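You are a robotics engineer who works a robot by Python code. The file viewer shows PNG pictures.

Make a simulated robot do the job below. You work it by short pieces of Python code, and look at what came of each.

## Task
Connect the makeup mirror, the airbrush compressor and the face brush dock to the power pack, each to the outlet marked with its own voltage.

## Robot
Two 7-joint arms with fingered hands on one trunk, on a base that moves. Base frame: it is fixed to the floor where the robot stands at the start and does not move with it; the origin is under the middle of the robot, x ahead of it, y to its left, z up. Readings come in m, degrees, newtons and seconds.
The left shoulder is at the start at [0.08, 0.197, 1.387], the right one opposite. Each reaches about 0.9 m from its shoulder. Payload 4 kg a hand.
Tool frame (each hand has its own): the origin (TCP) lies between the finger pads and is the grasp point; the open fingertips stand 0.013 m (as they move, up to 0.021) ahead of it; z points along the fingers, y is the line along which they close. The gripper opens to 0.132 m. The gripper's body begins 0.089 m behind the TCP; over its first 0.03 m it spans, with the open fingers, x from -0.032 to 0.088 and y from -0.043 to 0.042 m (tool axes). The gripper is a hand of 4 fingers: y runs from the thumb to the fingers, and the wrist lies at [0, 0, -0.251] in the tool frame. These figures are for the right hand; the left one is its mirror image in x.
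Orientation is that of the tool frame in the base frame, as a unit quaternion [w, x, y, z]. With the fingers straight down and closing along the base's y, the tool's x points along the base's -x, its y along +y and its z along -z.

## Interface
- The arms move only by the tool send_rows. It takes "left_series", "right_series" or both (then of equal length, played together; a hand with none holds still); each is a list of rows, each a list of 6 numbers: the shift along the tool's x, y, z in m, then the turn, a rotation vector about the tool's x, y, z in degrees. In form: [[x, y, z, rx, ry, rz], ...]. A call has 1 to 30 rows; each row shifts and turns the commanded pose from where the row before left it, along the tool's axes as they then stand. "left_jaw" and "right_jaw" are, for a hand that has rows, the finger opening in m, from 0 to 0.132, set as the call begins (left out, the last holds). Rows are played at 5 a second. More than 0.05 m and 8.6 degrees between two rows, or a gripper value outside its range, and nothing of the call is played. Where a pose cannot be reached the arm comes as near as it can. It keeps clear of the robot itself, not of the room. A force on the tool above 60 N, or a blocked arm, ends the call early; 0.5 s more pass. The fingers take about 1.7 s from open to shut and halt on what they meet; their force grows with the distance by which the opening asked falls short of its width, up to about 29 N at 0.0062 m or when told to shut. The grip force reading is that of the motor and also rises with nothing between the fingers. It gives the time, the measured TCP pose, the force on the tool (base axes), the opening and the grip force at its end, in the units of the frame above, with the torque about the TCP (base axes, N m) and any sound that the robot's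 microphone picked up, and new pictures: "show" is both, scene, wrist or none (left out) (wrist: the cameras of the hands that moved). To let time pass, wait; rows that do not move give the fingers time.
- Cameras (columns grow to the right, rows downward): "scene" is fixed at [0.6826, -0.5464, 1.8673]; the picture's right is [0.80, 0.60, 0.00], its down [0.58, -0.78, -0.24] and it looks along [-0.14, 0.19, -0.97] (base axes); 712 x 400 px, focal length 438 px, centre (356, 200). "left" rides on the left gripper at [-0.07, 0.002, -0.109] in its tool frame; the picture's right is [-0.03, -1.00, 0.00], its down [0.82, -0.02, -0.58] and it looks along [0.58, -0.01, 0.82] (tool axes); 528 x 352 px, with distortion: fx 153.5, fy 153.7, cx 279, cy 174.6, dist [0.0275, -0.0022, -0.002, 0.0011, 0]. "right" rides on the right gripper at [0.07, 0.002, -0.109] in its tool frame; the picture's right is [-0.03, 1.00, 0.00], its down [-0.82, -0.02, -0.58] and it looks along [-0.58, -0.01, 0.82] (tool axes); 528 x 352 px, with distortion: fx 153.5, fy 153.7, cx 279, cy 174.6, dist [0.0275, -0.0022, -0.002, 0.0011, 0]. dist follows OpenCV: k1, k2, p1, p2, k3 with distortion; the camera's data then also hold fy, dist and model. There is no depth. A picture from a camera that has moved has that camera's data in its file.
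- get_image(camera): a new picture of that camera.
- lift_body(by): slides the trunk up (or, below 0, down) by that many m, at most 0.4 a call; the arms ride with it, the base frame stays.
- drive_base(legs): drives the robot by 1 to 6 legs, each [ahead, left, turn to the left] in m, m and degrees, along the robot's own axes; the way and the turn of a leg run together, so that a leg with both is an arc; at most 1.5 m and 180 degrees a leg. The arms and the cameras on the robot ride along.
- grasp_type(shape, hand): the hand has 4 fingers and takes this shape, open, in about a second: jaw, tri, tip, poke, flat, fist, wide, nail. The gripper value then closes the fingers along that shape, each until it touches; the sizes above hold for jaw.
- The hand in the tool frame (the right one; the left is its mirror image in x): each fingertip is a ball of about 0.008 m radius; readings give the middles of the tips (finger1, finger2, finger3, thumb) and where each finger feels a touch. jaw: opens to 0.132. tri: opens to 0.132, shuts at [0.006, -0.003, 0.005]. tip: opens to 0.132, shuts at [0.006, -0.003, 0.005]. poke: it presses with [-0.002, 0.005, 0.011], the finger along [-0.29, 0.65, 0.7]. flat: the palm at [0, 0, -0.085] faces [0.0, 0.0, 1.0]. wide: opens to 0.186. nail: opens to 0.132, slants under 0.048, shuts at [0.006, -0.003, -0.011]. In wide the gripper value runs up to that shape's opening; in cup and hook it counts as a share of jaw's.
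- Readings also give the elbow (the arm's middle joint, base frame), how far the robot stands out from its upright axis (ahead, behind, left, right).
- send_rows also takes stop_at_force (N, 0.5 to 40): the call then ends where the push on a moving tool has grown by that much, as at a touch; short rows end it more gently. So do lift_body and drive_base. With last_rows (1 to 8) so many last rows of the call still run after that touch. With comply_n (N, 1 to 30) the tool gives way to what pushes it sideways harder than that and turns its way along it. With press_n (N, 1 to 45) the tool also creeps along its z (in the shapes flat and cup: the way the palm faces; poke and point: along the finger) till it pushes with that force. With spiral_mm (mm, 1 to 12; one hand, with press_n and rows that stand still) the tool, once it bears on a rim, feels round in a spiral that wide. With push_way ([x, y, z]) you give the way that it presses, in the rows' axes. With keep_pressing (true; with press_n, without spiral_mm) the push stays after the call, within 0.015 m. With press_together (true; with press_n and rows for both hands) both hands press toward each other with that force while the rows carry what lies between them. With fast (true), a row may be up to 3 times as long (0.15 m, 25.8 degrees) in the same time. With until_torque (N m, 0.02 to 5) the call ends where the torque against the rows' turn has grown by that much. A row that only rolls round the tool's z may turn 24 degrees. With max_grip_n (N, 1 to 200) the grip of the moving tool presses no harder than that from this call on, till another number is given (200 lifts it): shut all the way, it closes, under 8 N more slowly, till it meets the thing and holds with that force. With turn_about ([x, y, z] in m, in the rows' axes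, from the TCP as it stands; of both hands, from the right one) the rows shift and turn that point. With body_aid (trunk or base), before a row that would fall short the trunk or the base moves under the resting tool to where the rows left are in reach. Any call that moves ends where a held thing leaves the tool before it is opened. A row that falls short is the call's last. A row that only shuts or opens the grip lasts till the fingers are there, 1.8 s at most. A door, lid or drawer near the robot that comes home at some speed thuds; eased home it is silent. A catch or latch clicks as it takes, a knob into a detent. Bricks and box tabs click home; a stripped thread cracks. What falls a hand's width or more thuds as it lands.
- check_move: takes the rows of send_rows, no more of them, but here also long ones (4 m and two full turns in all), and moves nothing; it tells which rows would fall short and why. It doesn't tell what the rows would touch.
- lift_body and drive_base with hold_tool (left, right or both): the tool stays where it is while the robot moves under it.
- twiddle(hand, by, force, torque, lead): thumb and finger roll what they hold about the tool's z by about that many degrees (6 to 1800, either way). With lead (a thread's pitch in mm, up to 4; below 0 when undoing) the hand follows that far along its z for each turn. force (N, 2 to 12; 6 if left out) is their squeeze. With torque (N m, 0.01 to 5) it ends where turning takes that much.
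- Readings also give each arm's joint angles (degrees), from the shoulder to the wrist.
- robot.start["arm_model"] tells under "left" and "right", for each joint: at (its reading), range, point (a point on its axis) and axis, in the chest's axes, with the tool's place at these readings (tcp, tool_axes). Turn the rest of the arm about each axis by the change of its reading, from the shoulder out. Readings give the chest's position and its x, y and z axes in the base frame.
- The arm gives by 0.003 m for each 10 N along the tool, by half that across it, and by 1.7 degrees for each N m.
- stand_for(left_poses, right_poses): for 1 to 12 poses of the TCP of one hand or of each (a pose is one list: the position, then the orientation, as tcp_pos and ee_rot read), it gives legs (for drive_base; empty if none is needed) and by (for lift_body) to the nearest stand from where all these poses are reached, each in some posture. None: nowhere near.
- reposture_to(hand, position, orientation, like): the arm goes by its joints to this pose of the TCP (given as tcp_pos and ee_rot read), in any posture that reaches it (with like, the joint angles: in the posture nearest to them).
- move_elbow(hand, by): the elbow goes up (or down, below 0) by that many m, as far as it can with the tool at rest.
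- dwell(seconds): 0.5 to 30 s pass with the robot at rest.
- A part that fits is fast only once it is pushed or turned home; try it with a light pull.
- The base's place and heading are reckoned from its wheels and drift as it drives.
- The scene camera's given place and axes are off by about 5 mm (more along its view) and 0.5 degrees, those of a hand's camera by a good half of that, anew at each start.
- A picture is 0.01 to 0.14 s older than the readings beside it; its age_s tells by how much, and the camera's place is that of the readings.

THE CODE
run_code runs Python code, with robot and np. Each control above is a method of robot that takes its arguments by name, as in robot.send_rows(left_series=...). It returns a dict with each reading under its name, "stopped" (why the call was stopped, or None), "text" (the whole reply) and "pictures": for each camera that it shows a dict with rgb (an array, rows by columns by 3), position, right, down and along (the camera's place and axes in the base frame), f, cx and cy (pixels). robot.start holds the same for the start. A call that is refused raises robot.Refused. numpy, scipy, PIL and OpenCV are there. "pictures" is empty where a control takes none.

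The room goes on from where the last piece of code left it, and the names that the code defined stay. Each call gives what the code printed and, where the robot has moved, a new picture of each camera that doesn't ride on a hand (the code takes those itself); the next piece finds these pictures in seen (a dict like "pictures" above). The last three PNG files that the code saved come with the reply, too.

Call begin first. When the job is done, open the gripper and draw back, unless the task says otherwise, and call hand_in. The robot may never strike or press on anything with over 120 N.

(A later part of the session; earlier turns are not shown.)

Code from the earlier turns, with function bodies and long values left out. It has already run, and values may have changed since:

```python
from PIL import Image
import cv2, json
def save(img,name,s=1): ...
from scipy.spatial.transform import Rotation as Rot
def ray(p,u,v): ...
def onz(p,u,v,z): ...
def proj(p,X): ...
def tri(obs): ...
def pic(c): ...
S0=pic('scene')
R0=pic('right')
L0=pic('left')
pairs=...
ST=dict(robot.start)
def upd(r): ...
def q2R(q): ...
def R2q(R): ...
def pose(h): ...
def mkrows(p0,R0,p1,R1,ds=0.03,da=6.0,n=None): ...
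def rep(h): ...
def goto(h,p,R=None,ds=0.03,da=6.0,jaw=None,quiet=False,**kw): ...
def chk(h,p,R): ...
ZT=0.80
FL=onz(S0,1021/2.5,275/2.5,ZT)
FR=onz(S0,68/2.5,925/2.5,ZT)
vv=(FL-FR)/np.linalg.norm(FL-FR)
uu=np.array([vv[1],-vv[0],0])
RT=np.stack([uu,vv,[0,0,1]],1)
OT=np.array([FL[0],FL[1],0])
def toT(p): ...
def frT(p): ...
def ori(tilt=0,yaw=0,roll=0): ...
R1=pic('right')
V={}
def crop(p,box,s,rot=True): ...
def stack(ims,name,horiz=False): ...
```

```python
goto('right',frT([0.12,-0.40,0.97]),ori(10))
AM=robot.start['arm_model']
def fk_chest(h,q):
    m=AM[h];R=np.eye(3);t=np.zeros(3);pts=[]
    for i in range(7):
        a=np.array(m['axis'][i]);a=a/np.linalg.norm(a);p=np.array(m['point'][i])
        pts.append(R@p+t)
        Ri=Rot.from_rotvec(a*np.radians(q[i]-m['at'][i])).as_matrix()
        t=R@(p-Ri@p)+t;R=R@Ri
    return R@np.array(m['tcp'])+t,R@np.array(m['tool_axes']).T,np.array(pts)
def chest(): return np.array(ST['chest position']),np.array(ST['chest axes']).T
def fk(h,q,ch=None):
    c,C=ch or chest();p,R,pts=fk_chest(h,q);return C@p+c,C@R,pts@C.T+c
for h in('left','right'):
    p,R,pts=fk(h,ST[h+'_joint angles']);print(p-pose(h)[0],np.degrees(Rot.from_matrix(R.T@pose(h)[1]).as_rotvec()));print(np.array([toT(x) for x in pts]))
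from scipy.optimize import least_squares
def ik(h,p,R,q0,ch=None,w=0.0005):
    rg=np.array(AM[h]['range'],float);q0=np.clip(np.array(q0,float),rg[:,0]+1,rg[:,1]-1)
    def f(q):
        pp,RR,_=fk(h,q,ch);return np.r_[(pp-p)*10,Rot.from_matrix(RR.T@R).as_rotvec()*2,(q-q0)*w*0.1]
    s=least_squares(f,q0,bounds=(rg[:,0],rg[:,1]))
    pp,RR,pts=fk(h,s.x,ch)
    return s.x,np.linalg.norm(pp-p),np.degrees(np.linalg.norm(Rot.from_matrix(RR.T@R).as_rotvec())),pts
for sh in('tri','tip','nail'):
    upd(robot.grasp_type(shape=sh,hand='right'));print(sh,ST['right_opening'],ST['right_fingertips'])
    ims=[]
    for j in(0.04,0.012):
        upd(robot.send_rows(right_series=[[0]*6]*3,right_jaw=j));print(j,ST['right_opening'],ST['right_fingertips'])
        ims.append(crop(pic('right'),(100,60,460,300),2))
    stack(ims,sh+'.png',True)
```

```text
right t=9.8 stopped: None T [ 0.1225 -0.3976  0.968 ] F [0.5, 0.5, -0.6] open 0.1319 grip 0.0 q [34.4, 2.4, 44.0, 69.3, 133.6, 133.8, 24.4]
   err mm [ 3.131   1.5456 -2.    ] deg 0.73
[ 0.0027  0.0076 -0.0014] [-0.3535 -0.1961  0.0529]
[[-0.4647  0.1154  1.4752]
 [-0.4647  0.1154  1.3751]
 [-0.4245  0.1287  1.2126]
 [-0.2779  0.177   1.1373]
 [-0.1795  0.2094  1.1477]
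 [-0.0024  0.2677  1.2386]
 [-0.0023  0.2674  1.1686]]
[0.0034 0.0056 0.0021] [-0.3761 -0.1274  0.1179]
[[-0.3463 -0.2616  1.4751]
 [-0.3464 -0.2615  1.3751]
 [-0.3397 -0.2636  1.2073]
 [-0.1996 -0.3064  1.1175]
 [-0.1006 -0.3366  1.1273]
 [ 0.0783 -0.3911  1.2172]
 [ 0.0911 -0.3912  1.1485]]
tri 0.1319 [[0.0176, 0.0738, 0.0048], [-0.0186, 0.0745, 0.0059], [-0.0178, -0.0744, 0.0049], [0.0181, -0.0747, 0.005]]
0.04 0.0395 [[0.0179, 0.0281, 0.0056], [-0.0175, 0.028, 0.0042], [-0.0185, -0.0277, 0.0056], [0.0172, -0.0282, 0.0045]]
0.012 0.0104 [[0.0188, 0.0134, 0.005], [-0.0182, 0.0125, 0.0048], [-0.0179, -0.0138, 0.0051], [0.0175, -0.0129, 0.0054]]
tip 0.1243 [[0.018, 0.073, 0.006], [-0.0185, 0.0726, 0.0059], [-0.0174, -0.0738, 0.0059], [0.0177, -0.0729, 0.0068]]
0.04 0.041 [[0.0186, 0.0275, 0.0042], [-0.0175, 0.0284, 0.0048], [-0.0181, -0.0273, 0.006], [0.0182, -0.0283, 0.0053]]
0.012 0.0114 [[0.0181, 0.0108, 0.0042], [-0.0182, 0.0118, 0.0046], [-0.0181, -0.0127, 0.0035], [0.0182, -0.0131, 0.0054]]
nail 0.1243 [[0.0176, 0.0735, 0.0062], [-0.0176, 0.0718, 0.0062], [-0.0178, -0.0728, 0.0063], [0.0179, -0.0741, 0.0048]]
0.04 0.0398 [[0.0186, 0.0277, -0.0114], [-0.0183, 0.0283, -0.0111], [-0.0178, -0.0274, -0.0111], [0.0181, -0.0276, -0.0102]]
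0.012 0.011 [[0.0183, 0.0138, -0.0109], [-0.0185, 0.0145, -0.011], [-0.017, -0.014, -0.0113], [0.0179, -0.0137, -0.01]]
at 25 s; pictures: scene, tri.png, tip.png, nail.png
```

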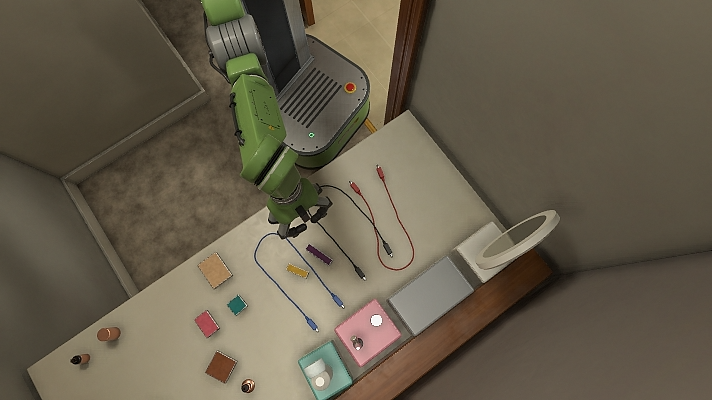

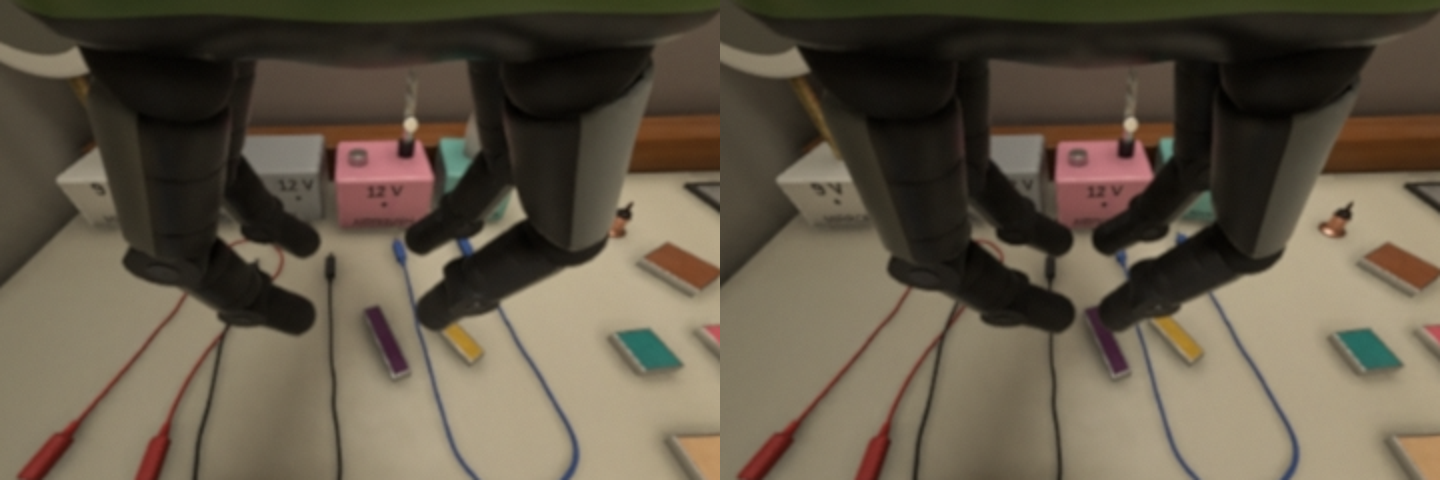

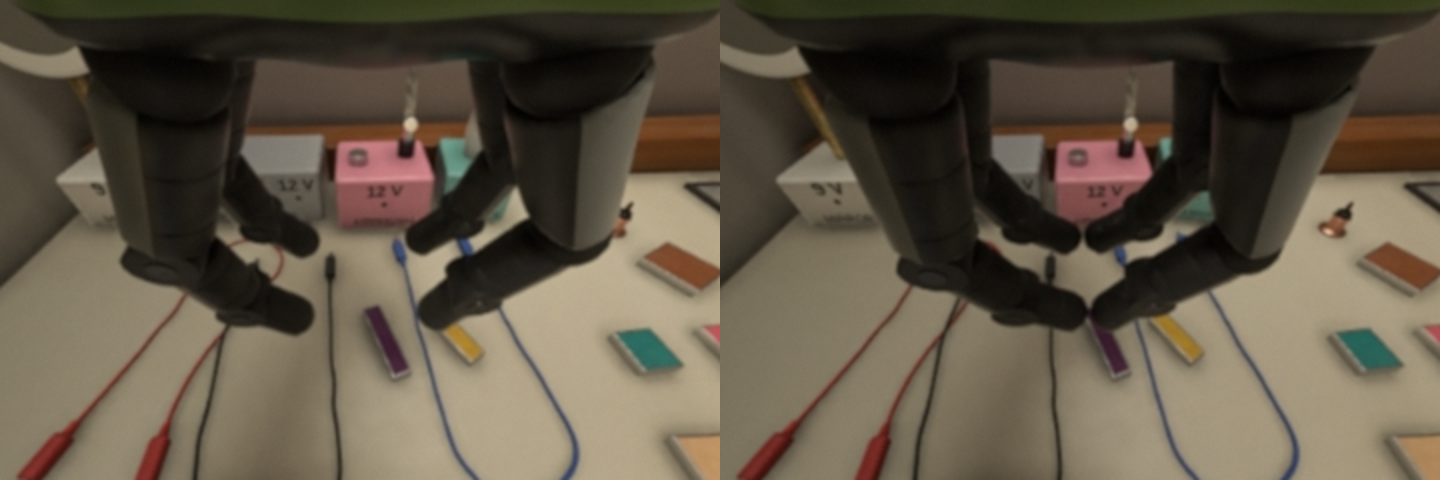

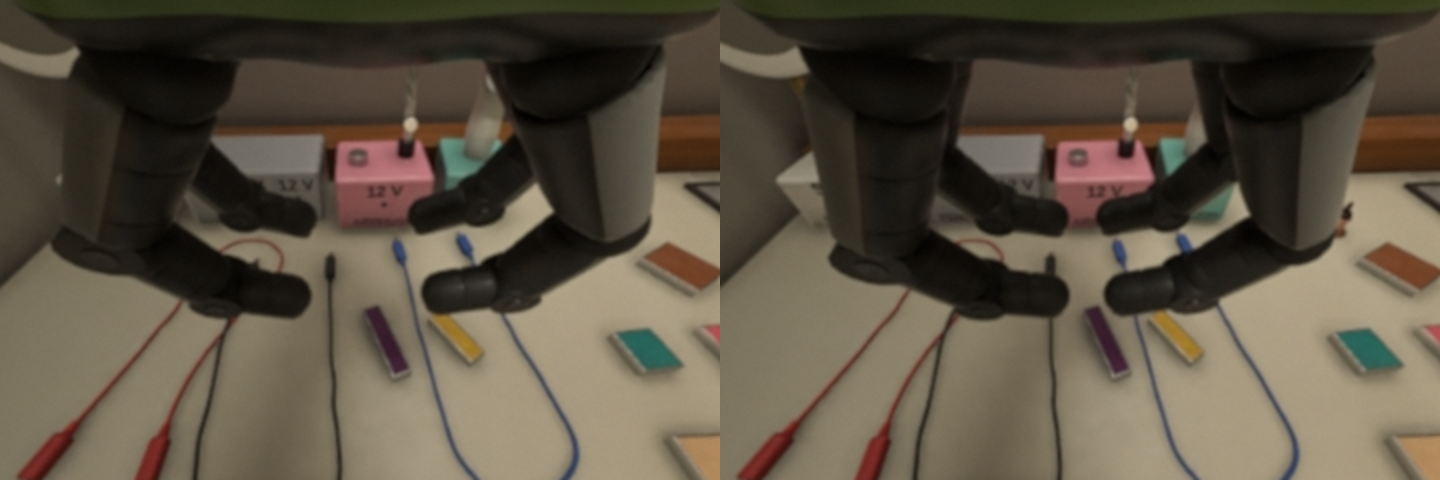

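```python
upd(robot.grasp_type(shape='jaw',hand='right'))
sh=np.array([-0.4647,0.1154,0])
def pol(r,a,z): return frT(sh+np.array([r*np.cos(np.radians(a)),r*np.sin(np.radians(a)),z]))
pL,RL=pose('left')
q=ST['left_joint angles']
for r_ in (0.4,0.3,0.27,0.25):
    q,e,a,pts=ik('left',pol(r_,18,1.0),RL,q);print(r_,q,e,a,toT(pts[2]),toT(pts[3]))
print(chk('left',pol(0.27,18,1.0),RL))
```

```text
0.4 [   0.6025  -14.9109   67.6706   65.4635  105.5776  164.     -165.061 ] 6.125233933834572e-07 0.00010681531797228877 [-0.5043  0.1018  1.212 ] [-0.3566  0.1499  1.139 ]
0.3 [   0.6129  -43.7686   80.0684   81.9233  105.5776  164.     -165.0714] 3.549894602014732e-07 4.9395939861541465e-06 [-0.5737  0.0792  1.253 ] [-0.4517  0.119   1.139 ]
0.27 [   0.6176  -51.0781   80.0307   89.211   105.8152  163.7484 -164.8385] 8.878905332463417e-08 2.9129239577945775e-05 [-0.5874  0.0747  1.2688] [-0.4803  0.1097  1.1393]
0.25 [   0.6214  -55.4866   79.1291   94.4242  106.1952  163.3451 -164.4622] 5.974393680826003e-08 2.4527051666941105e-05 [-0.5948  0.0723  1.2791] [-0.4995  0.1034  1.1398]
every row is in reach
left fingertips at the last pose, as now bent (base frame): [[0.368, 0.275, 0.995], [0.332, 0.275, 0.995], [0.332, 0.127, 0.995], [0.368, 0.127, 0.995]]
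at 26 s; pictures: scene
```

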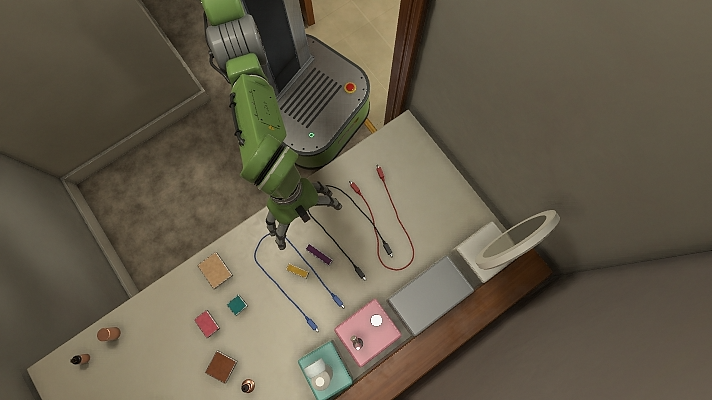

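```python
upd(robot.send_rows(left_series=[[0]*6]*2,left_jaw=0.03))
goto('left',pol(0.27,20,0.99),RL,ds=0.02)
Rz=lambda a:Rot.from_euler('z',a,degrees=True).as_matrix()
La=pic('left')
goto('left',pol(0.27,20,0.99),Rz(90)@RL);Lb=pic('left')
print(toT(ST['left_elbow']))
stack([crop(La,(0,0,528,352),1.5,False),crop(Lb,(0,0,528,352),1.5,False)],'l.png',True)
```

```text
left t=31.5 stopped: None T [-0.2116  0.2058  0.9906] F [-0.8, -0.1, 0.6] open 0.0298 grip 0.1 q [3.7, -47.7, 72.2, 87.9, 120.8, 147.2, -153.1]
   err mm [-1.1889 -1.6688  0.6   ] deg 0.26
left t=34.8 stopped: None T [-0.2076  0.2073  0.9892] F [0.4, 0.7, -0.7] open 0.0298 grip 0.1 q [3.8, -37.2, 57.5, 97.2, 107.2, 162.6, -76.7]
   err mm [ 3.1111 -1.4688 -0.8   ] deg 0.18
[-0.4751  0.1137  1.1285]
at 35 s; pictures: scene, l.png
```

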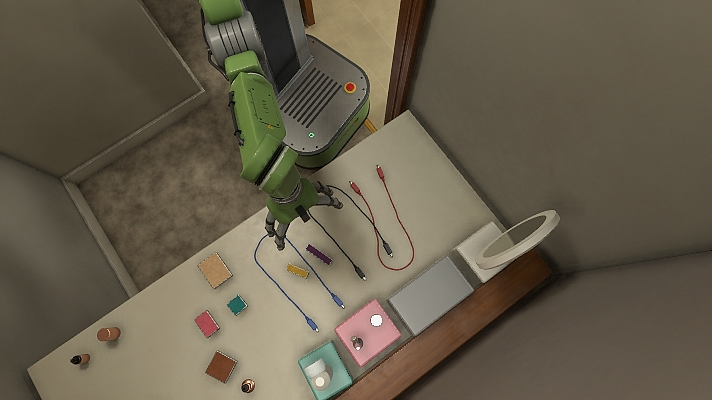

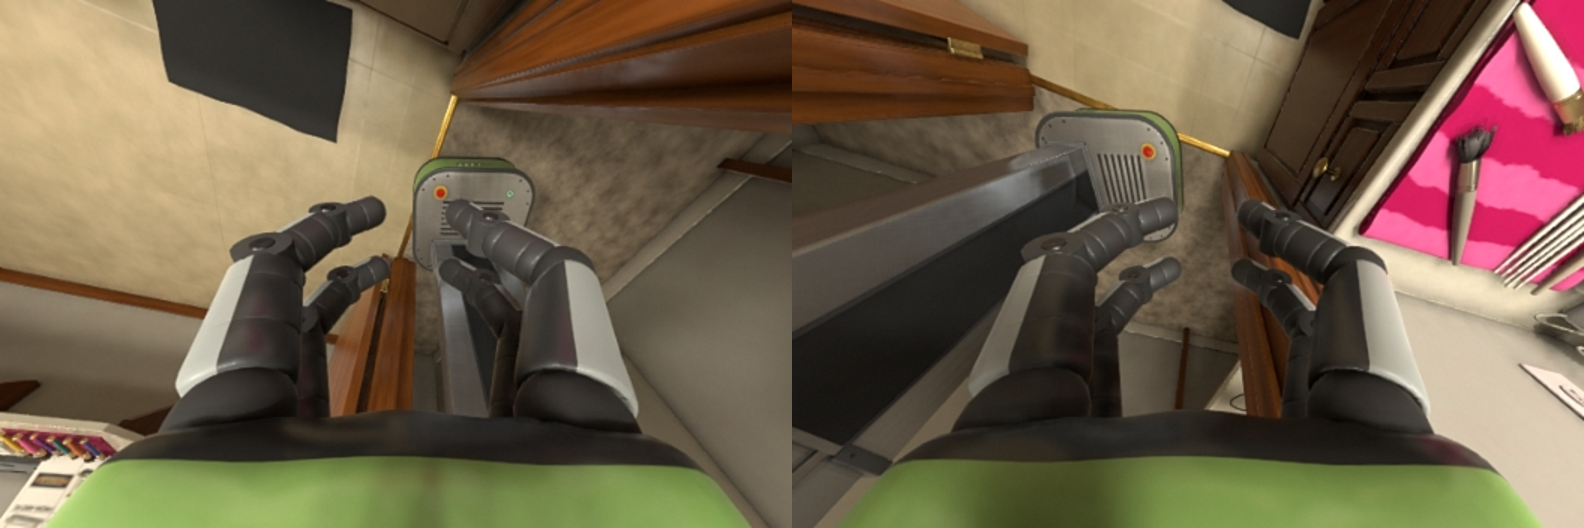

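```python
pL,RL2=pose('left')
RL2=ori(0,-90+10)  # camera on the left, trailing
print(np.degrees(Rot.from_matrix(pose('left')[1].T@RL2).as_rotvec()))
RL2=ori(0,180-70)
print(np.degrees(Rot.from_matrix(pose('left')[1].T@RL2).as_rotvec()))
goto('left',frT([-0.228,0.19,0.99]),RL2,ds=0.02,stop_at_force=8)
print(chk('left',frT([-0.228,-0.12,0.99]),RL2))
goto('left',frT([-0.228,0.06,0.99]),RL2,ds=0.02,stop_at_force=8)
La=pic('left');print(toT(ST['left_elbow']))
crop(La,(0,0,528,352),2,False).save('l.png')
```

```text
[  -0.0982    0.374  -172.556 ]
[ 0.2413  0.0865 -2.5564]
left t=36.5 stopped: None T [-0.2284  0.191   0.9899] F [-0.3, 0.0, -0.8] open 0.0298 grip 0.0 q [2.0, -41.3, 55.7, 103.3, 106.6, 163.2, -72.8]
   err mm [-0.135   1.0594 -0.1   ] deg 0.17
every row is in reach
left fingertips at the last pose, as now bent (base frame): [[0.209, -0.082, 0.987], [0.21, -0.118, 0.988], [0.256, -0.116, 0.987], [0.255, -0.08, 0.987]]
left t=42.4 stopped: None T [-0.2296  0.0598  0.9909] F [1.0, 0.6, -0.2] open 0.0298 grip 0.1 q [-28.3, -42.4, 53.9, 106.8, 106.1, 164.5, -43.5]
   err mm [-1.5653  0.2811  0.9   ] deg 0.26
[-0.5094  0.1236  1.1247]
at 42 s; pictures: scene, l.png
```

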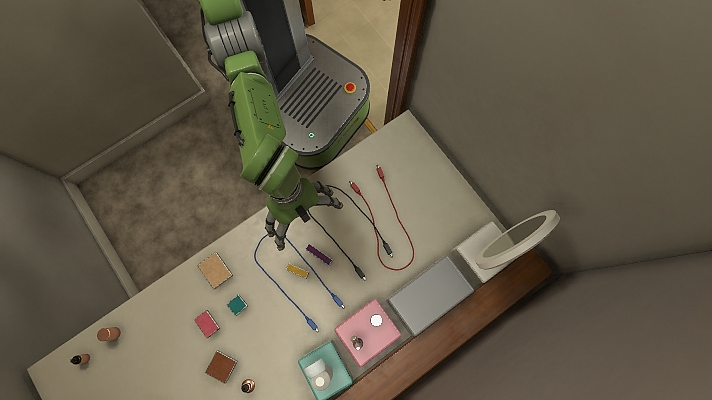

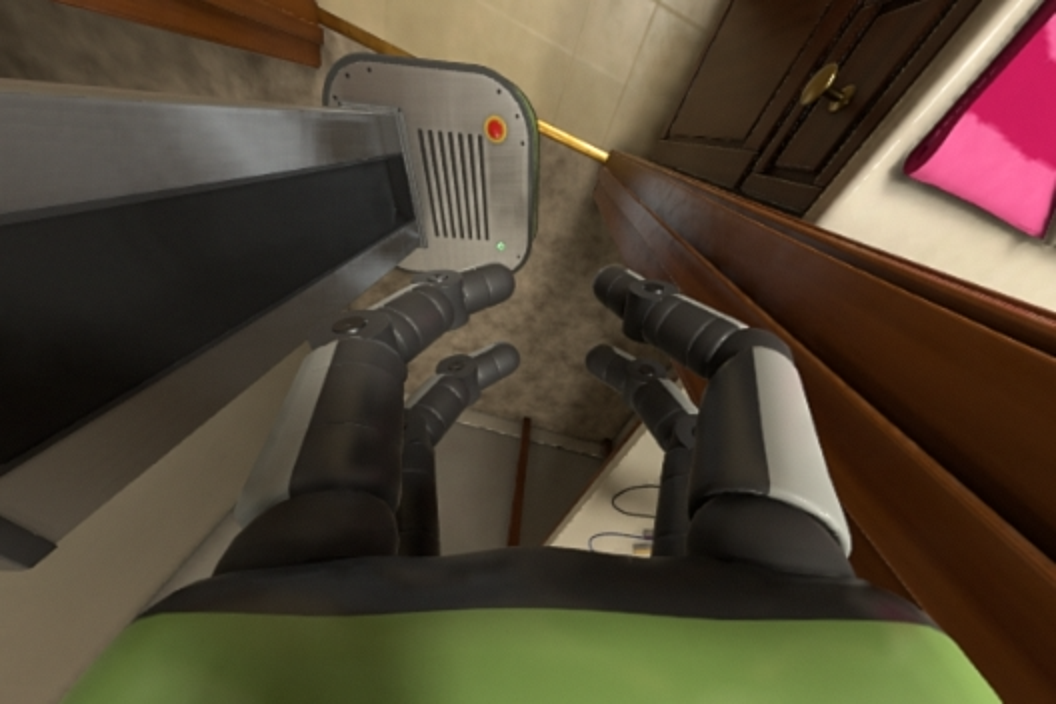

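```python
goto('left',frT([-0.228,-0.10,0.99]),RL2,ds=0.02,stop_at_force=8)
goto('right',frT([-0.02,-0.36,1.0]),ori(5))
print(toT(ST['left_elbow']),ST['stands out'],ST['robot x, y, heading'])
x,y,hd=ST['robot x, y, heading']
tgt=frT([-0.44,-0.40,0]);d=Rz(-hd)@(tgt-np.array([x,y,0]));print(d)
r=upd(robot.drive_base(legs=[[float(d[0]),float(d[1]),0]]));print(r['text'])
```

```text
left t=49.6 stopped: None T [-0.228  -0.0997  0.99  ] F [-0.2, -0.9, 0.4] open 0.0298 grip 0.1 q [-58.2, -28.4, 55.8, 90.8, 105.6, 164.6, -13.9]
   err mm [0.0974 0.3231 0.    ] deg 0.23
right t=51.3 stopped: None T [-0.0208 -0.3631  1.0001] F [0.7, -0.2, -1.4] open 0.1315 grip 0.0 q [34.1, -23.5, 50.7, 94.6, 110.8, 159.6, 3.6]
   err mm [-1.6979 -2.6822  0.1   ] deg 0.14
[-0.4407  0.0939  1.126 ] [0.411, 0.276, 0.341, 0.479] [-0.0009, 0.0017, -0.0]
[-0.0504 -0.3037  0.    ]
clock: 54.1
left_tcp_pos: [0.1929, -0.3859, 0.9883]
left_ee_rot: [0.0, 0.724, -0.69, -0.004]
left_wrist_force: [-0.4, -0.4, -0.5]
left_moment: [0.05, 0.01, 0.0]
left_opening: 0.0298
left_grip_force: 0.0
left_shape: jaw
left_fingertips: [[-0.0175, 0.0229, 0.0048], [0.0175, 0.023, 0.0047], [0.0183, -0.0229, 0.005], [-0.0183, -0.0226, 0.0044]]
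left_joint angles: [-59.4, -27.8, 56.3, 89.6, 104.9, 165.0, -13.2]
left_elbow: [0.047, -0.1402, 1.1289]
right_tcp_pos: [0.3121, -0.6982, 0.9982]
right_ee_rot: [0.041, 0.15, 0.988, -0.005]
right_wrist_force: [-0.4, 0.2, 0.2]
right_moment: [0.04, -0.02, -0.01]
right_opening: 0.1315
right_grip_force: 0.1
right_shape: jaw
right_fingertips: [[0.018, 0.0733, 0.0062], [-0.0184, 0.0744, 0.0064], [-0.0183, -0.0738, 0.0058], [0.0181, -0.0737, 0.0048]]
right_joint angles: [35.5, -23.6, 51.0, 94.2, 111.4, 159.6, 2.4]
right_elbow: [0.0649, -0.5275, 1.1235]
trunk travel left (down, up): [-0.817, 0.023]
robot x, y, heading: [-0.053, -0.31, 0.1]
stands out: [0.413, 0.275, 0.346, 0.48]
chest position: [-0.0491, -0.311, 1.4081]
chest axes: [[1.0, 0.0033, -0.0008], [-0.0033, 1.0, 0.0022], [0.0008, -0.0022, 1.0]]
at 54 s; pictures: scene
```

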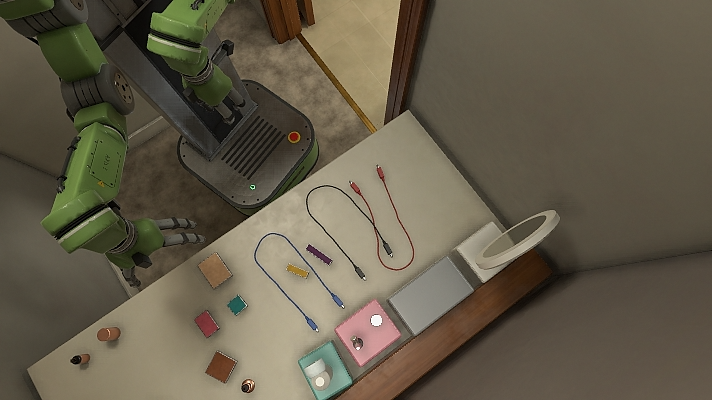

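```python
r=upd(robot.drive_base(legs=[[0,0,-17.5],[0.12,0,0]]));print(r['stopped'],ST['robot x, y, heading'],toT(ST['robot x, y, heading'][:2]+[0]))
rep('left');rep('right')
print(chk('left',frT([0.1,-0.36,0.95]),ori(0,180-180)))
print(np.degrees(Rot.from_matrix(pose('left')[1].T@ori(0,180)).as_rotvec()))
```

```text
None [0.0645, -0.34, -17.1] [-0.3181 -0.4016  0.    ]
left t=57.1 stopped: None T [-0.0729 -0.4807  0.9887] F [0.5, -0.6, -0.3] open 0.0298 grip 0.1 q [-59.4, -27.9, 56.3, 89.7, 104.9, 165.0, -13.2]
right t=57.1 stopped: None T [ 0.0478 -0.7929  0.9985] F [0.8, -0.7, -0.2] open 0.1315 grip 0.1 q [35.5, -23.7, 51.0, 94.2, 111.3, 159.7, 2.4]
every row is in reach
left fingertips at the last pose, as now bent (base frame): [[0.497, -0.409, 0.947], [0.463, -0.399, 0.947], [0.449, -0.442, 0.947], [0.483, -0.453, 0.947]]
[  0.1824   0.3556 -86.9368]
at 57 s; pictures: scene
```

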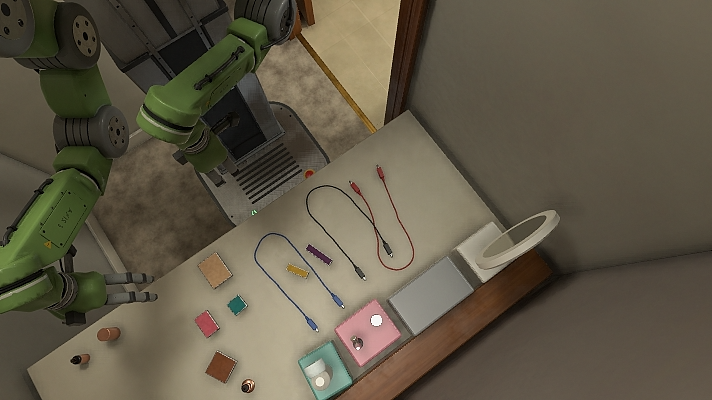

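```python
def oriL(tilt=0,yaw=0): return ori(tilt,yaw,180)
goto('left',frT([0.08,-0.36,0.96]),oriL(5),jaw=0.13)
W={}
W['a']=pic('left')
goto('left',frT([0.27,-0.30,0.87]),oriL(10))
W['b']=pic('left')
crop(W['a'],(0,0,528,300),3).save('a.png');crop(W['b'],(100,20,460,280),4).save('b.png')
print(ST['chest position'])
```

```text
left t=61.0 stopped: None T [ 0.0775 -0.3616  0.9624] F [-0.1, -0.6, -0.5] open 0.129 grip 0.1 q [-28.2, -6.9, 19.0, 109.3, 107.6, 159.2, 46.5]
   err mm [-2.8992 -0.8055  2.4   ] deg 0.30
left t=63.2 stopped: None T [ 0.2705 -0.2984  0.8707] F [0.0, -0.2, -0.4] open 0.1291 grip 0.2 q [-11.5, 24.3, -2.6, 77.2, 143.4, 108.1, 66.5]
   err mm [0.9524 1.4094 0.7   ] deg 0.03
[0.0679, -0.3445, 1.4038]
at 63 s; pictures: scene, a.png, b.png
```

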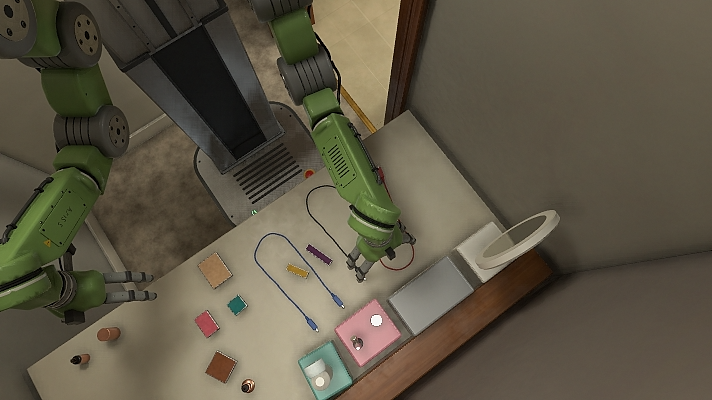

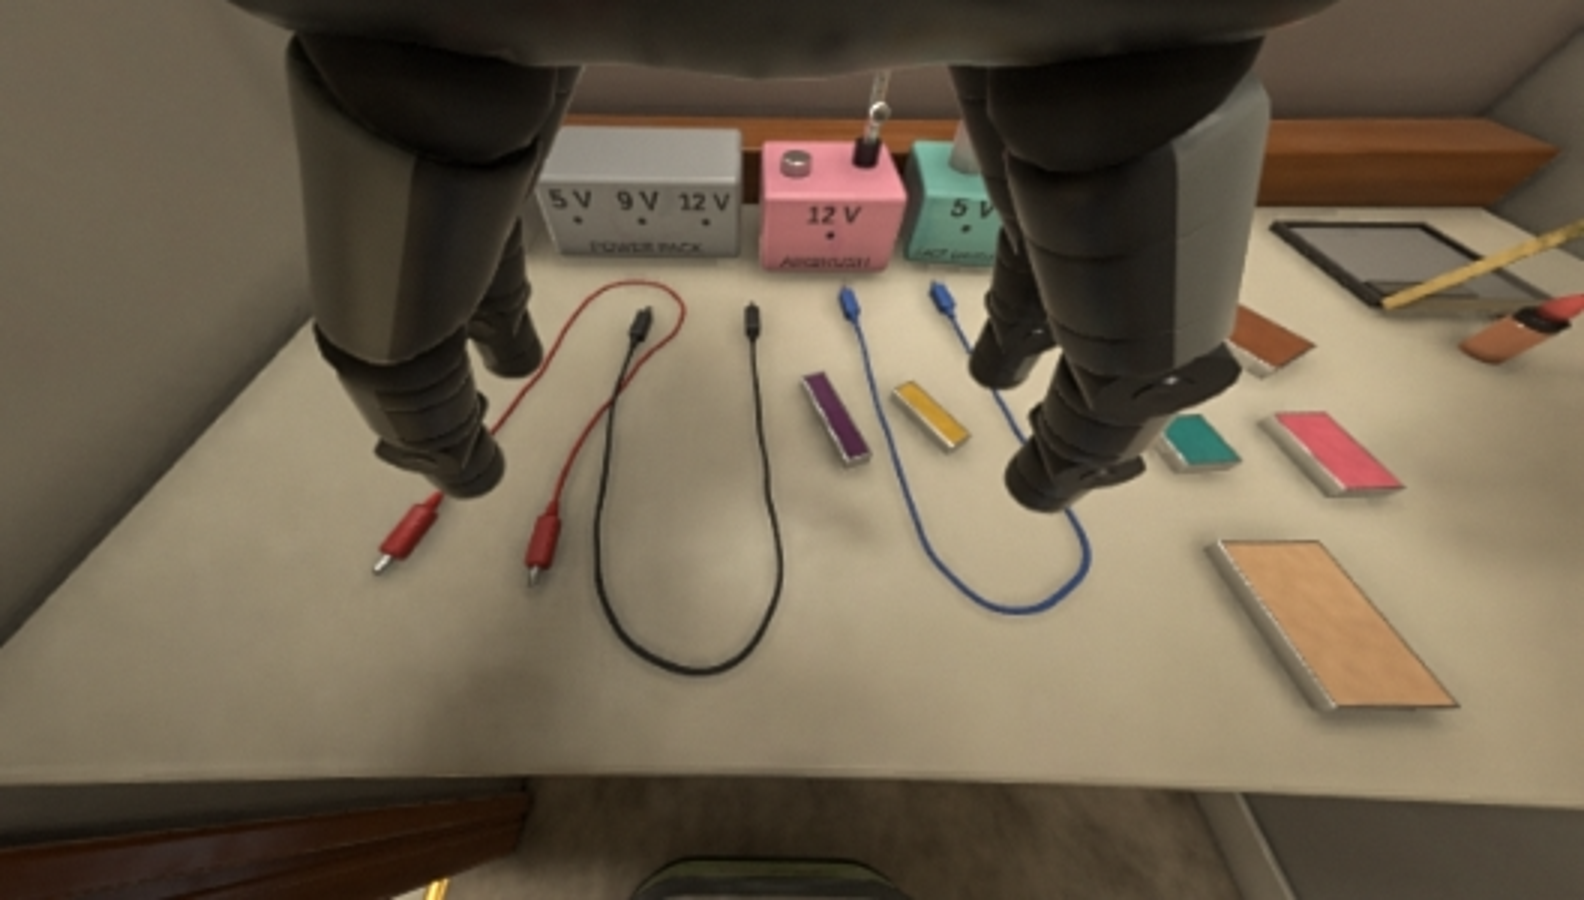

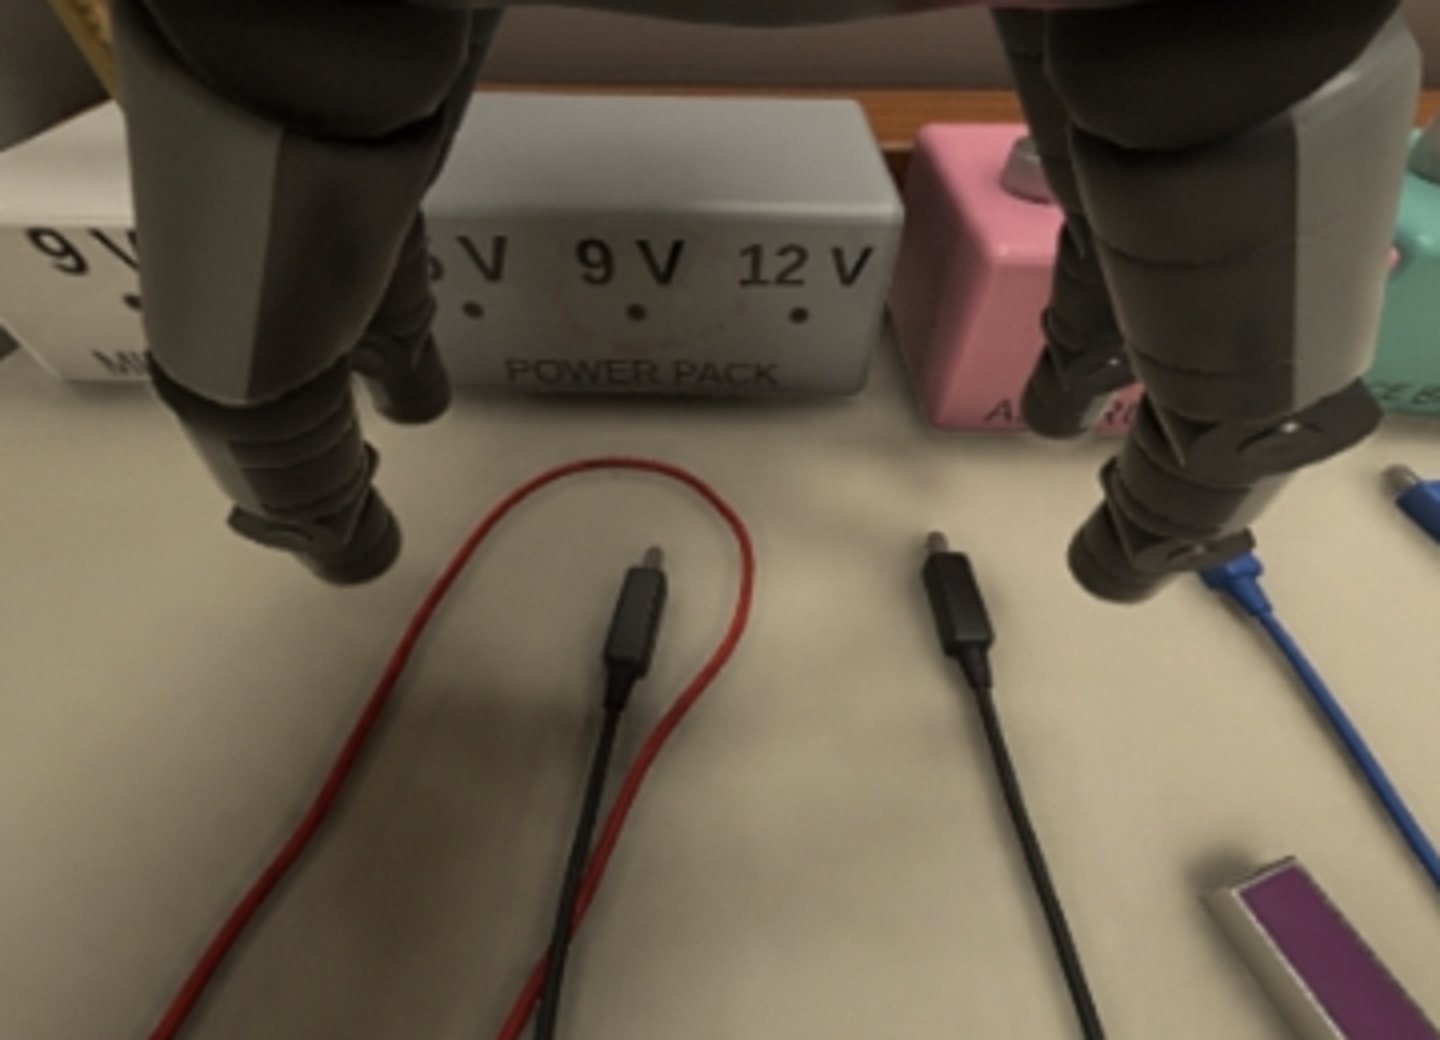

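```python
def snap(h):
    p=pic(h);p['tcp'],p['R']=pose(h);p['hand']=h;return p
W['b']['tcp'],W['b']['R']=pose('left')
views=[W['b']]
for (u,v,z,t,y) in [(0.29,-0.26,0.85,15,0),(0.27,-0.20,0.87,20,15),(0.25,-0.14,0.86,15,10),(0.27,-0.20,0.90,0,-20),(0.28,-0.36,0.86,15,-10),(0.27,-0.43,0.87,20,-20),(0.27,-0.48,0.87,10,-15),(0.24,-0.42,0.90,5,20),(0.2,-0.33,0.87,20,0)]:
    goto('left',frT([u,v,z]),oriL(t,y));views.append(snap('left'))
ims=[crop(p,(90,40,470,280),1.35) for p in views[1:]]
o=Image.new('RGB',(ims[0].width*3,ims[0].height*3))
for i,m in enumerate(ims):o.paste(m,(i%3*m.width,i//3*m.height))
o.save('m.png')
```

```text
left t=64.2 stopped: None T [ 0.2899 -0.2587  0.8497] F [-0.8, 0.5, 0.1] open 0.1291 grip 0.0 q [-6.8, 23.4, -4.2, 77.4, 148.4, 97.8, 66.7]
   err mm [ 0.2815  1.2442 -0.3   ] deg 0.24
left t=65.2 stopped: None T [ 0.2702 -0.2     0.8701] F [0.6, -0.2, -0.6] open 0.1291 grip 0.0 q [-2.1, 14.9, -1.4, 90.2, 143.2, 101.8, 74.9]
   err mm [ 0.1758 -0.0919  0.1   ] deg 0.51
left t=66.2 stopped: None T [ 0.2487 -0.1402  0.8609] F [0.2, 0.0, 1.1] open 0.1291 grip 0.1 q [6.9, 14.3, -0.6, 89.2, 145.5, 106.0, 59.0]
   err mm [-1.33   0.172  0.9  ] deg 0.52
left t=67.9 stopped: None T [ 0.2693 -0.2009  0.8983] F [-0.1, 0.2, 0.7] open 0.1291 grip 0.1 q [0.3, 29.7, 2.3, 70.9, 133.0, 129.9, 22.6]
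   err mm [-0.9242 -0.6919 -1.7   ] deg 0.68
left t=69.6 stopped: None T [ 0.2816 -0.3593  0.8595] F [-0.3, 0.1, 0.3] open 0.1291 grip 0.0 q [-17.6, 24.5, -1.8, 75.9, 147.4, 100.3, 66.0]
   err mm [ 1.6983  0.1478 -0.5   ] deg 0.53
left t=71.0 stopped: None T [ 0.2707 -0.4301  0.8713] F [0.0, 0.2, 0.7] open 0.1291 grip 0.1 q [-25.0, 22.7, -0.8, 78.2, 149.0, 95.9, 66.0]
   err mm [ 0.6221 -0.269   1.3   ] deg 0.53
left t=72.0 stopped: None T [ 0.2696 -0.4789  0.8714] F [0.4, 0.5, -0.7] open 0.1291 grip 0.0 q [-29.7, 37.1, -3.4, 60.4, 146.0, 101.7, 72.5]
   err mm [-0.0896  1.1316  1.4   ] deg 0.33
left t=73.6 stopped: None T [ 0.2402 -0.4193  0.8996] F [0.3, 0.8, -0.2] open 0.1291 grip 0.0 q [-26.2, 29.1, 2.4, 71.6, 133.5, 123.5, 92.6]
   err mm [ 0.4448  0.5979 -0.4   ] deg 0.55
left t=75.1 stopped: None T [ 0.1976 -0.3312  0.8707] F [-0.1, 0.1, -0.4] open 0.1291 grip 0.0 q [-19.7, 3.2, 5.0, 97.6, 140.6, 105.6, 74.7]
   err mm [-2.6737 -0.4539  0.7   ] deg 0.86
at 75 s; pictures: scene, m.png
```

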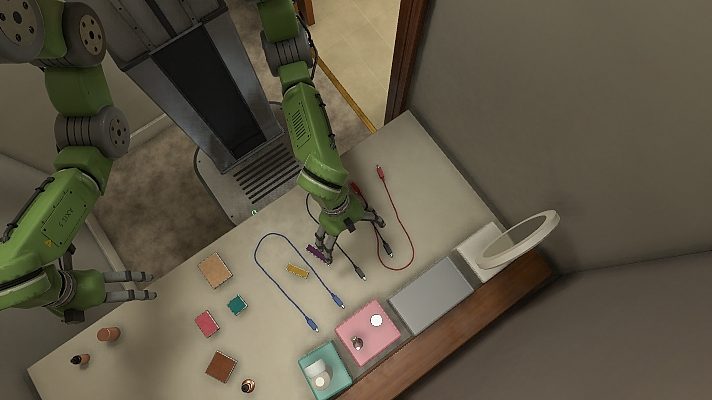

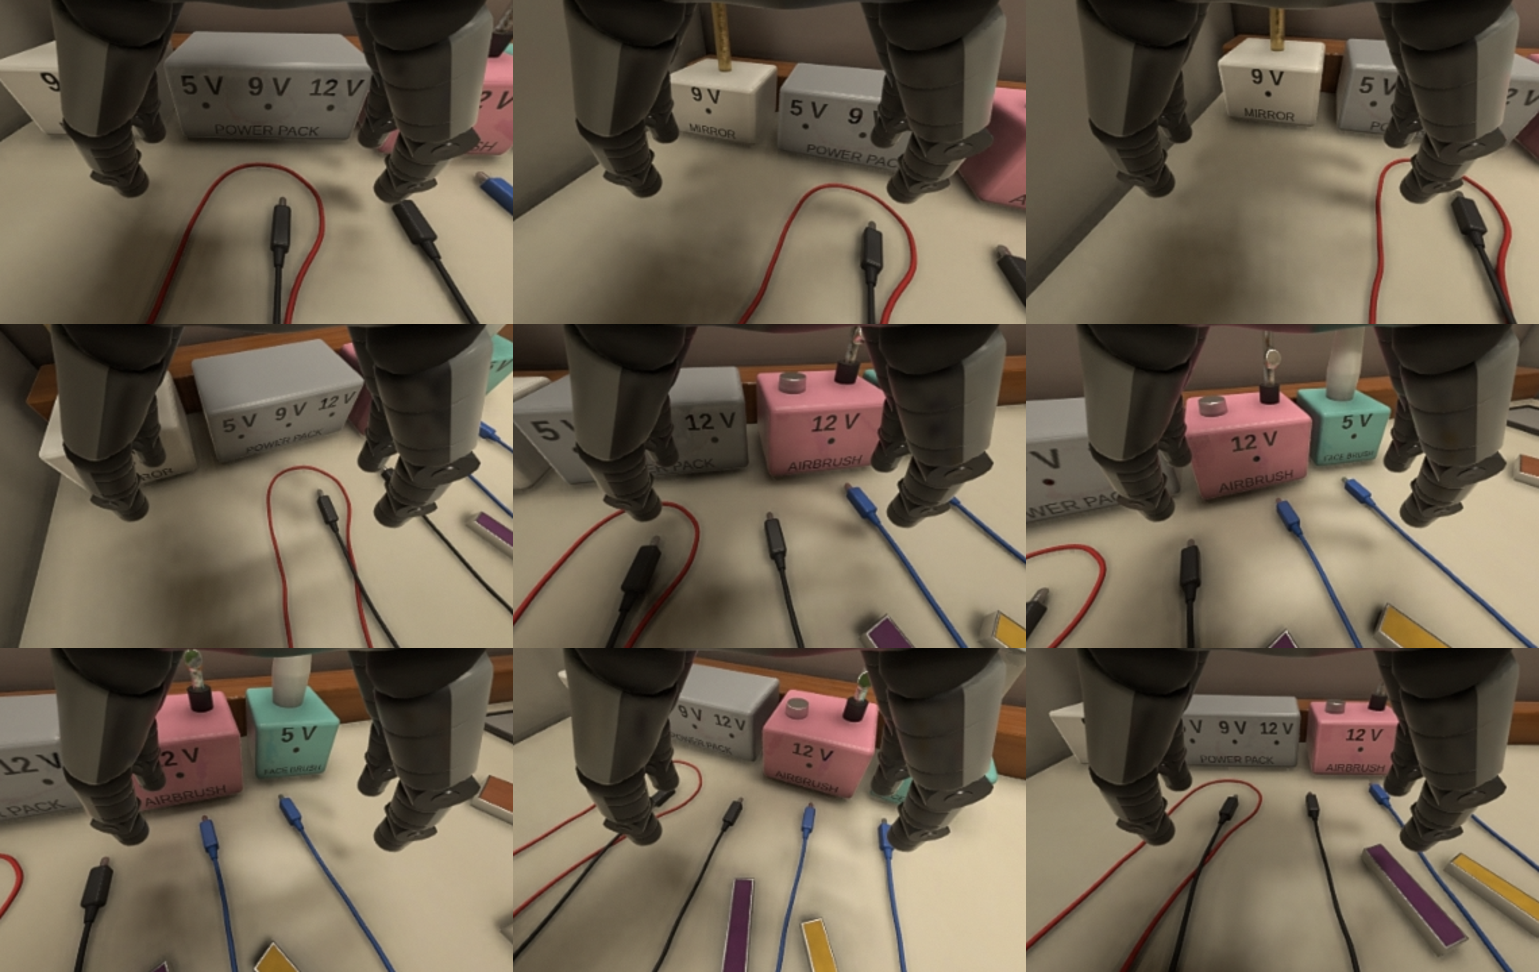

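```python
def gray(p): return p['rgb'].astype(float).mean(2)
def blob(p,u,v,rs=3,rw=3.6):
    g=cv2.GaussianBlur(gray(p),(0,0),1.0);u0,v0=int(round(u)),int(round(v))
    w=g[v0-rs:v0+rs+1,u0-rs:u0+rs+1];j,i=np.unravel_index(w.argmin(),w.shape);u,v=u0-rs+i,v0-rs+j
    G=gray(p)
    for it in range(4):
        n=int(rw+3);u0,v0=int(round(u)),int(round(v));yy,xx=np.mgrid[v0-n:v0+n+1,u0-n:u0+n+1];w=G[v0-n:v0+n+1,u0-n:u0+n+1]
        d=np.hypot(xx-u,yy-v);bg=np.median(w[(d>rw)&(d<rw+1.5)])
        a=np.clip(bg-w-0.2*(bg-w[d<=rw].min()),0,None)*(d<=rw);u,v=(a*xx).sum()/a.sum(),(a*yy).sum()/a.sum()
    return u,v
mo={1:{'P5':(205,104),'P9':(267,106),'P12':(328,108)},2:{'M':(704,112),'P5':(805,126)},3:{'M':(1268,94),'P5':(1373,103)},4:{'P5':(240,436),'P9':(289,425),'P12':(333,414)},5:{'P12':(714,439),'A':(831,441)},6:{'P12':(1048,481),'A':(1256,458),'F':(1353,436)},7:{'A':(179,774),'F':(296,749)},8:{'P9':(697,725),'P12':(734,733),'A':(810,763)},9:{'P9':(1235,741),'P12':(1276,743),'A':(1360,749)}}
OBS=[]
for i,d in mo.items():
    for k,(x,y) in d.items():
        u,v=470-(x%513)/1.35-.5,280-(y%324)/1.35-.5
        OBS.append((views[i],k,blob(views[i],u,v,2,5 if (i==6 and k=='P12') else 3.6)))
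for k,(x,y) in {'P5':(473,310),'P9':(636,312),'P12':(798,315)}.items(): OBS.append((views[0],k,blob(views[0],460-x/4-.5,280-y/4-.5,2)))
CAL={'left':np.zeros(6),'right':np.zeros(6)}
def cal(p,c=None):
    c=CAL[p['hand']] if c is None else c
    A=np.stack([p['right'],p['down'],p['along']],1);A2=A@Rot.from_rotvec(c[3:6]).as_matrix()
    q=dict(p);q['position']=np.array(p['position'])+A@c[:3];q['right'],q['down'],q['along']=A2.T;return q
SK={k:tri([(p,*uv) for p,kk,uv in OBS if kk==k])[0] for k in ['M','P5','P9','P12','A','F']}
for k in SK: print(k,toT(SK[k]))
def bundle(OBS,SK,hands=('left',)):
    ks=list(SK)
    def f(x):
        r=[]
        for p,k,uv in OBS:
            i=ks.index(k);j=hands.index(p['hand']);r+=list((proj(cal(p,x[6*j:6*j+6]),x[6*len(hands)+3*i:][:3])[0]-uv)/0.4)
        for j in range(len(hands)): r+=list(x[6*j:6*j+3]/0.003)+list(x[6*j+3:6*j+6]/np.radians(0.35))
        return np.array(r)
    s=least_squares(f,np.r_[np.concatenate([CAL[h] for h in hands]),np.concatenate([SK[k] for k in ks])],x_scale=0.001)
    cov=np.linalg.inv(s.jac.T@s.jac);sd=np.sqrt(np.diag(cov))
    for j,h in enumerate(hands): print(h,s.x[6*j:6*j+3]*1000,np.degrees(s.x[6*j+3:6*j+6]),'sd',sd[6*j:6*j+3]*1000,np.degrees(sd[6*j+3:6*j+6]))
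    res=s.fun[:2*len(OBS)].reshape(-1,2)*0.4;print('rms px',res.std())
    n=6*len(hands)
    for i,k in enumerate(ks):print(k,toT(s.x[n+3*i:][:3]),sd[n+3*i:][:3]*1000)
    return {h:s.x[6*j:6*j+6] for j,h in enumerate(hands)},{k:s.x[n+3*i:][:3] for i,k in enumerate(ks)},res
c,SK2,res=bundle(OBS,SK)
for (p,k,uv),r_ in zip(OBS,res):print(k,toT(p['tcp']),r_)
```

```text
M [ 0.3588 -0.1007  0.8404]
P5 [ 0.3558 -0.2111  0.8426]
P9 [ 0.3565 -0.2661  0.8428]
P12 [ 0.3365 -0.3154  0.8556]
A [ 0.3392 -0.4263  0.843 ]
F [ 0.3529 -0.5422  0.8422]
Traceback (most recent call last):
  File "code14", line 41, in <module>
    c,SK2,res=bundle(OBS,SK)
              ~~~~~~^^^^^^^^
  File "code14", line 34, in bundle
    s=least_squares(f,np.r_[np.concatenate([CAL[h] for h in hands]),np.concatenate([SK[k] for k in ks])],x_scale=0.001)
  File "code14", line 31, in f
    i=ks.index(k);j=hands.index(p['hand']);r+=list((proj(cal(p,x[6*j:6*j+6]),x[6*len(hands)+3*i:][:3])[0]-uv)/0.4)
                                ~^^^^^^^^
KeyError: 'hand'
at 75 s; pictures: none, as the robot has not moved
```

```python
views[0]['hand']='left'
OBS=[(p,('P9' if (p is views[6] and k=='P12') else k),uv) for p,k,uv in OBS]
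SK={k:tri([(p,*uv) for p,kk,uv in OBS if kk==k])[0] for k in ['M','P5','P9','P12','A','F']}
c,SK2,res=bundle(OBS,SK)
for (p,k,uv),r_ in zip(OBS,res):print(k,toT(p['tcp']),r_)
```

```text
left [2.8706 1.0046 1.8326] [-0.1226 -0.1415 -0.0987] sd [1.0212 1.6199 0.994 ] [0.1707 0.1739 0.0983]
rms px 0.37031220602720916
M [ 0.36   -0.098   0.8406] [2.6449 0.996  2.1816]
P5 [ 0.3579 -0.2087  0.8426] [0.9532 0.8443 1.6772]
P9 [ 0.3585 -0.2639  0.8425] [0.8663 0.836  1.7253]
P12 [ 0.3589 -0.3189  0.8428] [0.7699 0.8742 1.6812]
A [ 0.3406 -0.4239  0.8438] [0.8728 0.9039 1.7001]
F [ 0.3544 -0.5396  0.8434] [1.9804 2.402  2.3907]
P5 [ 0.2899 -0.2587  0.8497] [ 0.4866 -0.3074]
P9 [ 0.2899 -0.2587  0.8497] [ 0.2128 -0.2577]
P12 [ 0.2899 -0.2587  0.8497] [-0.1441  0.0421]
M [ 0.2702 -0.2     0.8701] [-0.0025 -0.2343]
P5 [ 0.2702 -0.2     0.8701] [0.2701 0.2375]
M [ 0.2487 -0.1402  0.8609] [0.0139 0.2234]
P5 [ 0.2487 -0.1402  0.8609] [-0.105   0.6434]
P5 [ 0.2693 -0.2009  0.8983] [-0.1569  0.1934]
P9 [ 0.2693 -0.2009  0.8983] [0.0246 0.1278]
P12 [ 0.2693 -0.2009  0.8983] [0.0093 0.3483]
P12 [ 0.2816 -0.3593  0.8595] [ 0.5743 -0.1973]
A [ 0.2816 -0.3593  0.8595] [-0.1845 -0.2485]
P9 [ 0.2707 -0.4301  0.8713] [0.4026 0.6337]
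A [ 0.2707 -0.4301  0.8713] [0.5978 0.535 ]
F [ 0.2707 -0.4301  0.8713] [0.2287 0.3997]
A [ 0.2696 -0.4789  0.8714] [-0.7907 -0.2656]
F [ 0.2696 -0.4789  0.8714] [-0.1937 -0.3752]
P9 [ 0.2402 -0.4193  0.8996] [-0.5858  0.0618]
P12 [ 0.2402 -0.4193  0.8996] [-0.4768  0.092 ]
A [ 0.2402 -0.4193  0.8996] [ 0.454  -0.1958]
P9 [ 0.1976 -0.3312  0.8707] [ 0.1999 -0.1195]
P12 [ 0.1976 -0.3312  0.8707] [0.2791 0.1467]
A [ 0.1976 -0.3312  0.8707] [0.1926 0.4573]
P5 [ 0.2705 -0.2984  0.8707] [-0.6072 -0.5956]
P9 [ 0.2705 -0.2984  0.8707] [-0.52   -0.7108]
P12 [ 0.2705 -0.2984  0.8707] [-0.3341 -0.4582]
at 75 s; pictures: none, as the robot has not moved
```

```python
CAL.update(c);SK=SK2
goto('left',frT([0.13,-0.305,0.87]),oriL(0),jaw=0.02)
goto('left',frT([0.13,-0.305,0.835]),oriL(0))
r=goto('left',frT([0.13,-0.305,0.805]),oriL(0),ds=0.001,stop_at_force=3)
print(r['text'])
r=upd(robot.dwell(seconds=1));rep('left')
p=snap('left');crop(p,(100,0,460,280),3).save('a.png')
```

```text
left t=76.5 stopped: None T [ 0.1311 -0.3049  0.869 ] F [-0.3, 0.2, 0.3] open 0.0491 grip 0.0 q [-15.4, 1.8, 10.7, 95.0, 128.6, 136.2, 54.0]
   err mm [ 1.113  -0.2879 -1.    ] deg 0.51
left t=77.7 stopped: None T [ 0.1286 -0.3055  0.8344] F [-0.6, -0.3, 0.4] open 0.0188 grip 0.0 q [-15.3, 3.3, 6.6, 91.6, 135.0, 127.2, 60.0]
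   err mm [-1.487  -0.0879 -0.6   ] deg 0.40
left t=82.9 stopped: stopped in row 24 (left hand): the force on the tool changed by as much as was asked; the commanded pose now lies on the row's line, as far along as the tool got T [ 0.1322 -0.3054  0.8151] F [0.0, -0.3, 1.3] open 0.0199 grip 0.0 q [-15.3, 4.6, 4.4, 88.9, 138.4, 121.4, 63.3]
   err mm [ 2.013  -1.0879 10.1   ] deg 0.27
clock: 82.9
left_tcp_pos: [0.523, -0.3833, 0.8151]
left_ee_rot: [-0.001, 0.989, -0.151, -0.002]
left_wrist_force: [0.0, -0.3, 1.3]
left_moment: [0.02, -0.04, 0.04]
left_opening: 0.0199
left_grip_force: 0.0
left_shape: jaw
left_fingertips: [[-0.0182, 0.0176, 0.0052], [0.0182, 0.0179, 0.0055], [0.0185, -0.0185, 0.0053], [-0.0178, -0.0178, 0.0052]]
left_touch: [-, [0.0214, 0.0168, 0.0144], [0.0213, -0.0171, 0.0142], -]
left_joint angles: [-15.3, 4.6, 4.4, 88.9, 138.4, 121.4, 63.3]
left_elbow: [0.2621, -0.2175, 1.0603]
right_tcp_pos: [0.2956, -0.8233, 0.9987]
right_ee_rot: [0.039, 0.297, 0.954, -0.012]
right_wrist_force: [0.2, 0.1, -0.4]
right_moment: [-0.01, -0.01, 0.0]
right_opening: 0.1315
right_grip_force: 0.1
right_shape: jaw
right_fingertips: [[0.018, 0.0733, 0.0062], [-0.0184, 0.0744, 0.0064], [-0.0183, -0.0738, 0.0058], [0.0181, -0.0737, 0.0048]]
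right_joint angles: [35.5, -27.1, 59.6, 90.2, 107.4, 164.0, -1.6]
right_elbow: [0.1106, -0.5927, 1.1159]
left joints allow a turn about the tool's z of: [240.0, -110.0]
trunk travel left (down, up): [-0.797, 0.043]
robot x, y, heading: [0.0643, -0.3399, -17.1]
stands out: [0.507, 0.275, 0.28, 0.478]
chest position: [0.0664, -0.3451, 1.3874]
chest axes: [[0.9558, -0.2939, -0.0014], [0.2939, 0.9558, 0.0006], [0.0011, -0.001, 1.0]]
stopped in row 24 (left hand): the force on the tool changed by as much as was asked; the commanded pose now lies on the row's line, as far along as the tool got
left t=83.9 stopped: None T [ 0.1322 -0.3054  0.8151] F [-0.2, 0.2, 1.9] open 0.019 grip 0.1 q [-15.3, 4.6, 4.4, 88.9, 138.4, 121.4, 63.2]
at 84 s; pictures: scene, a.png
```

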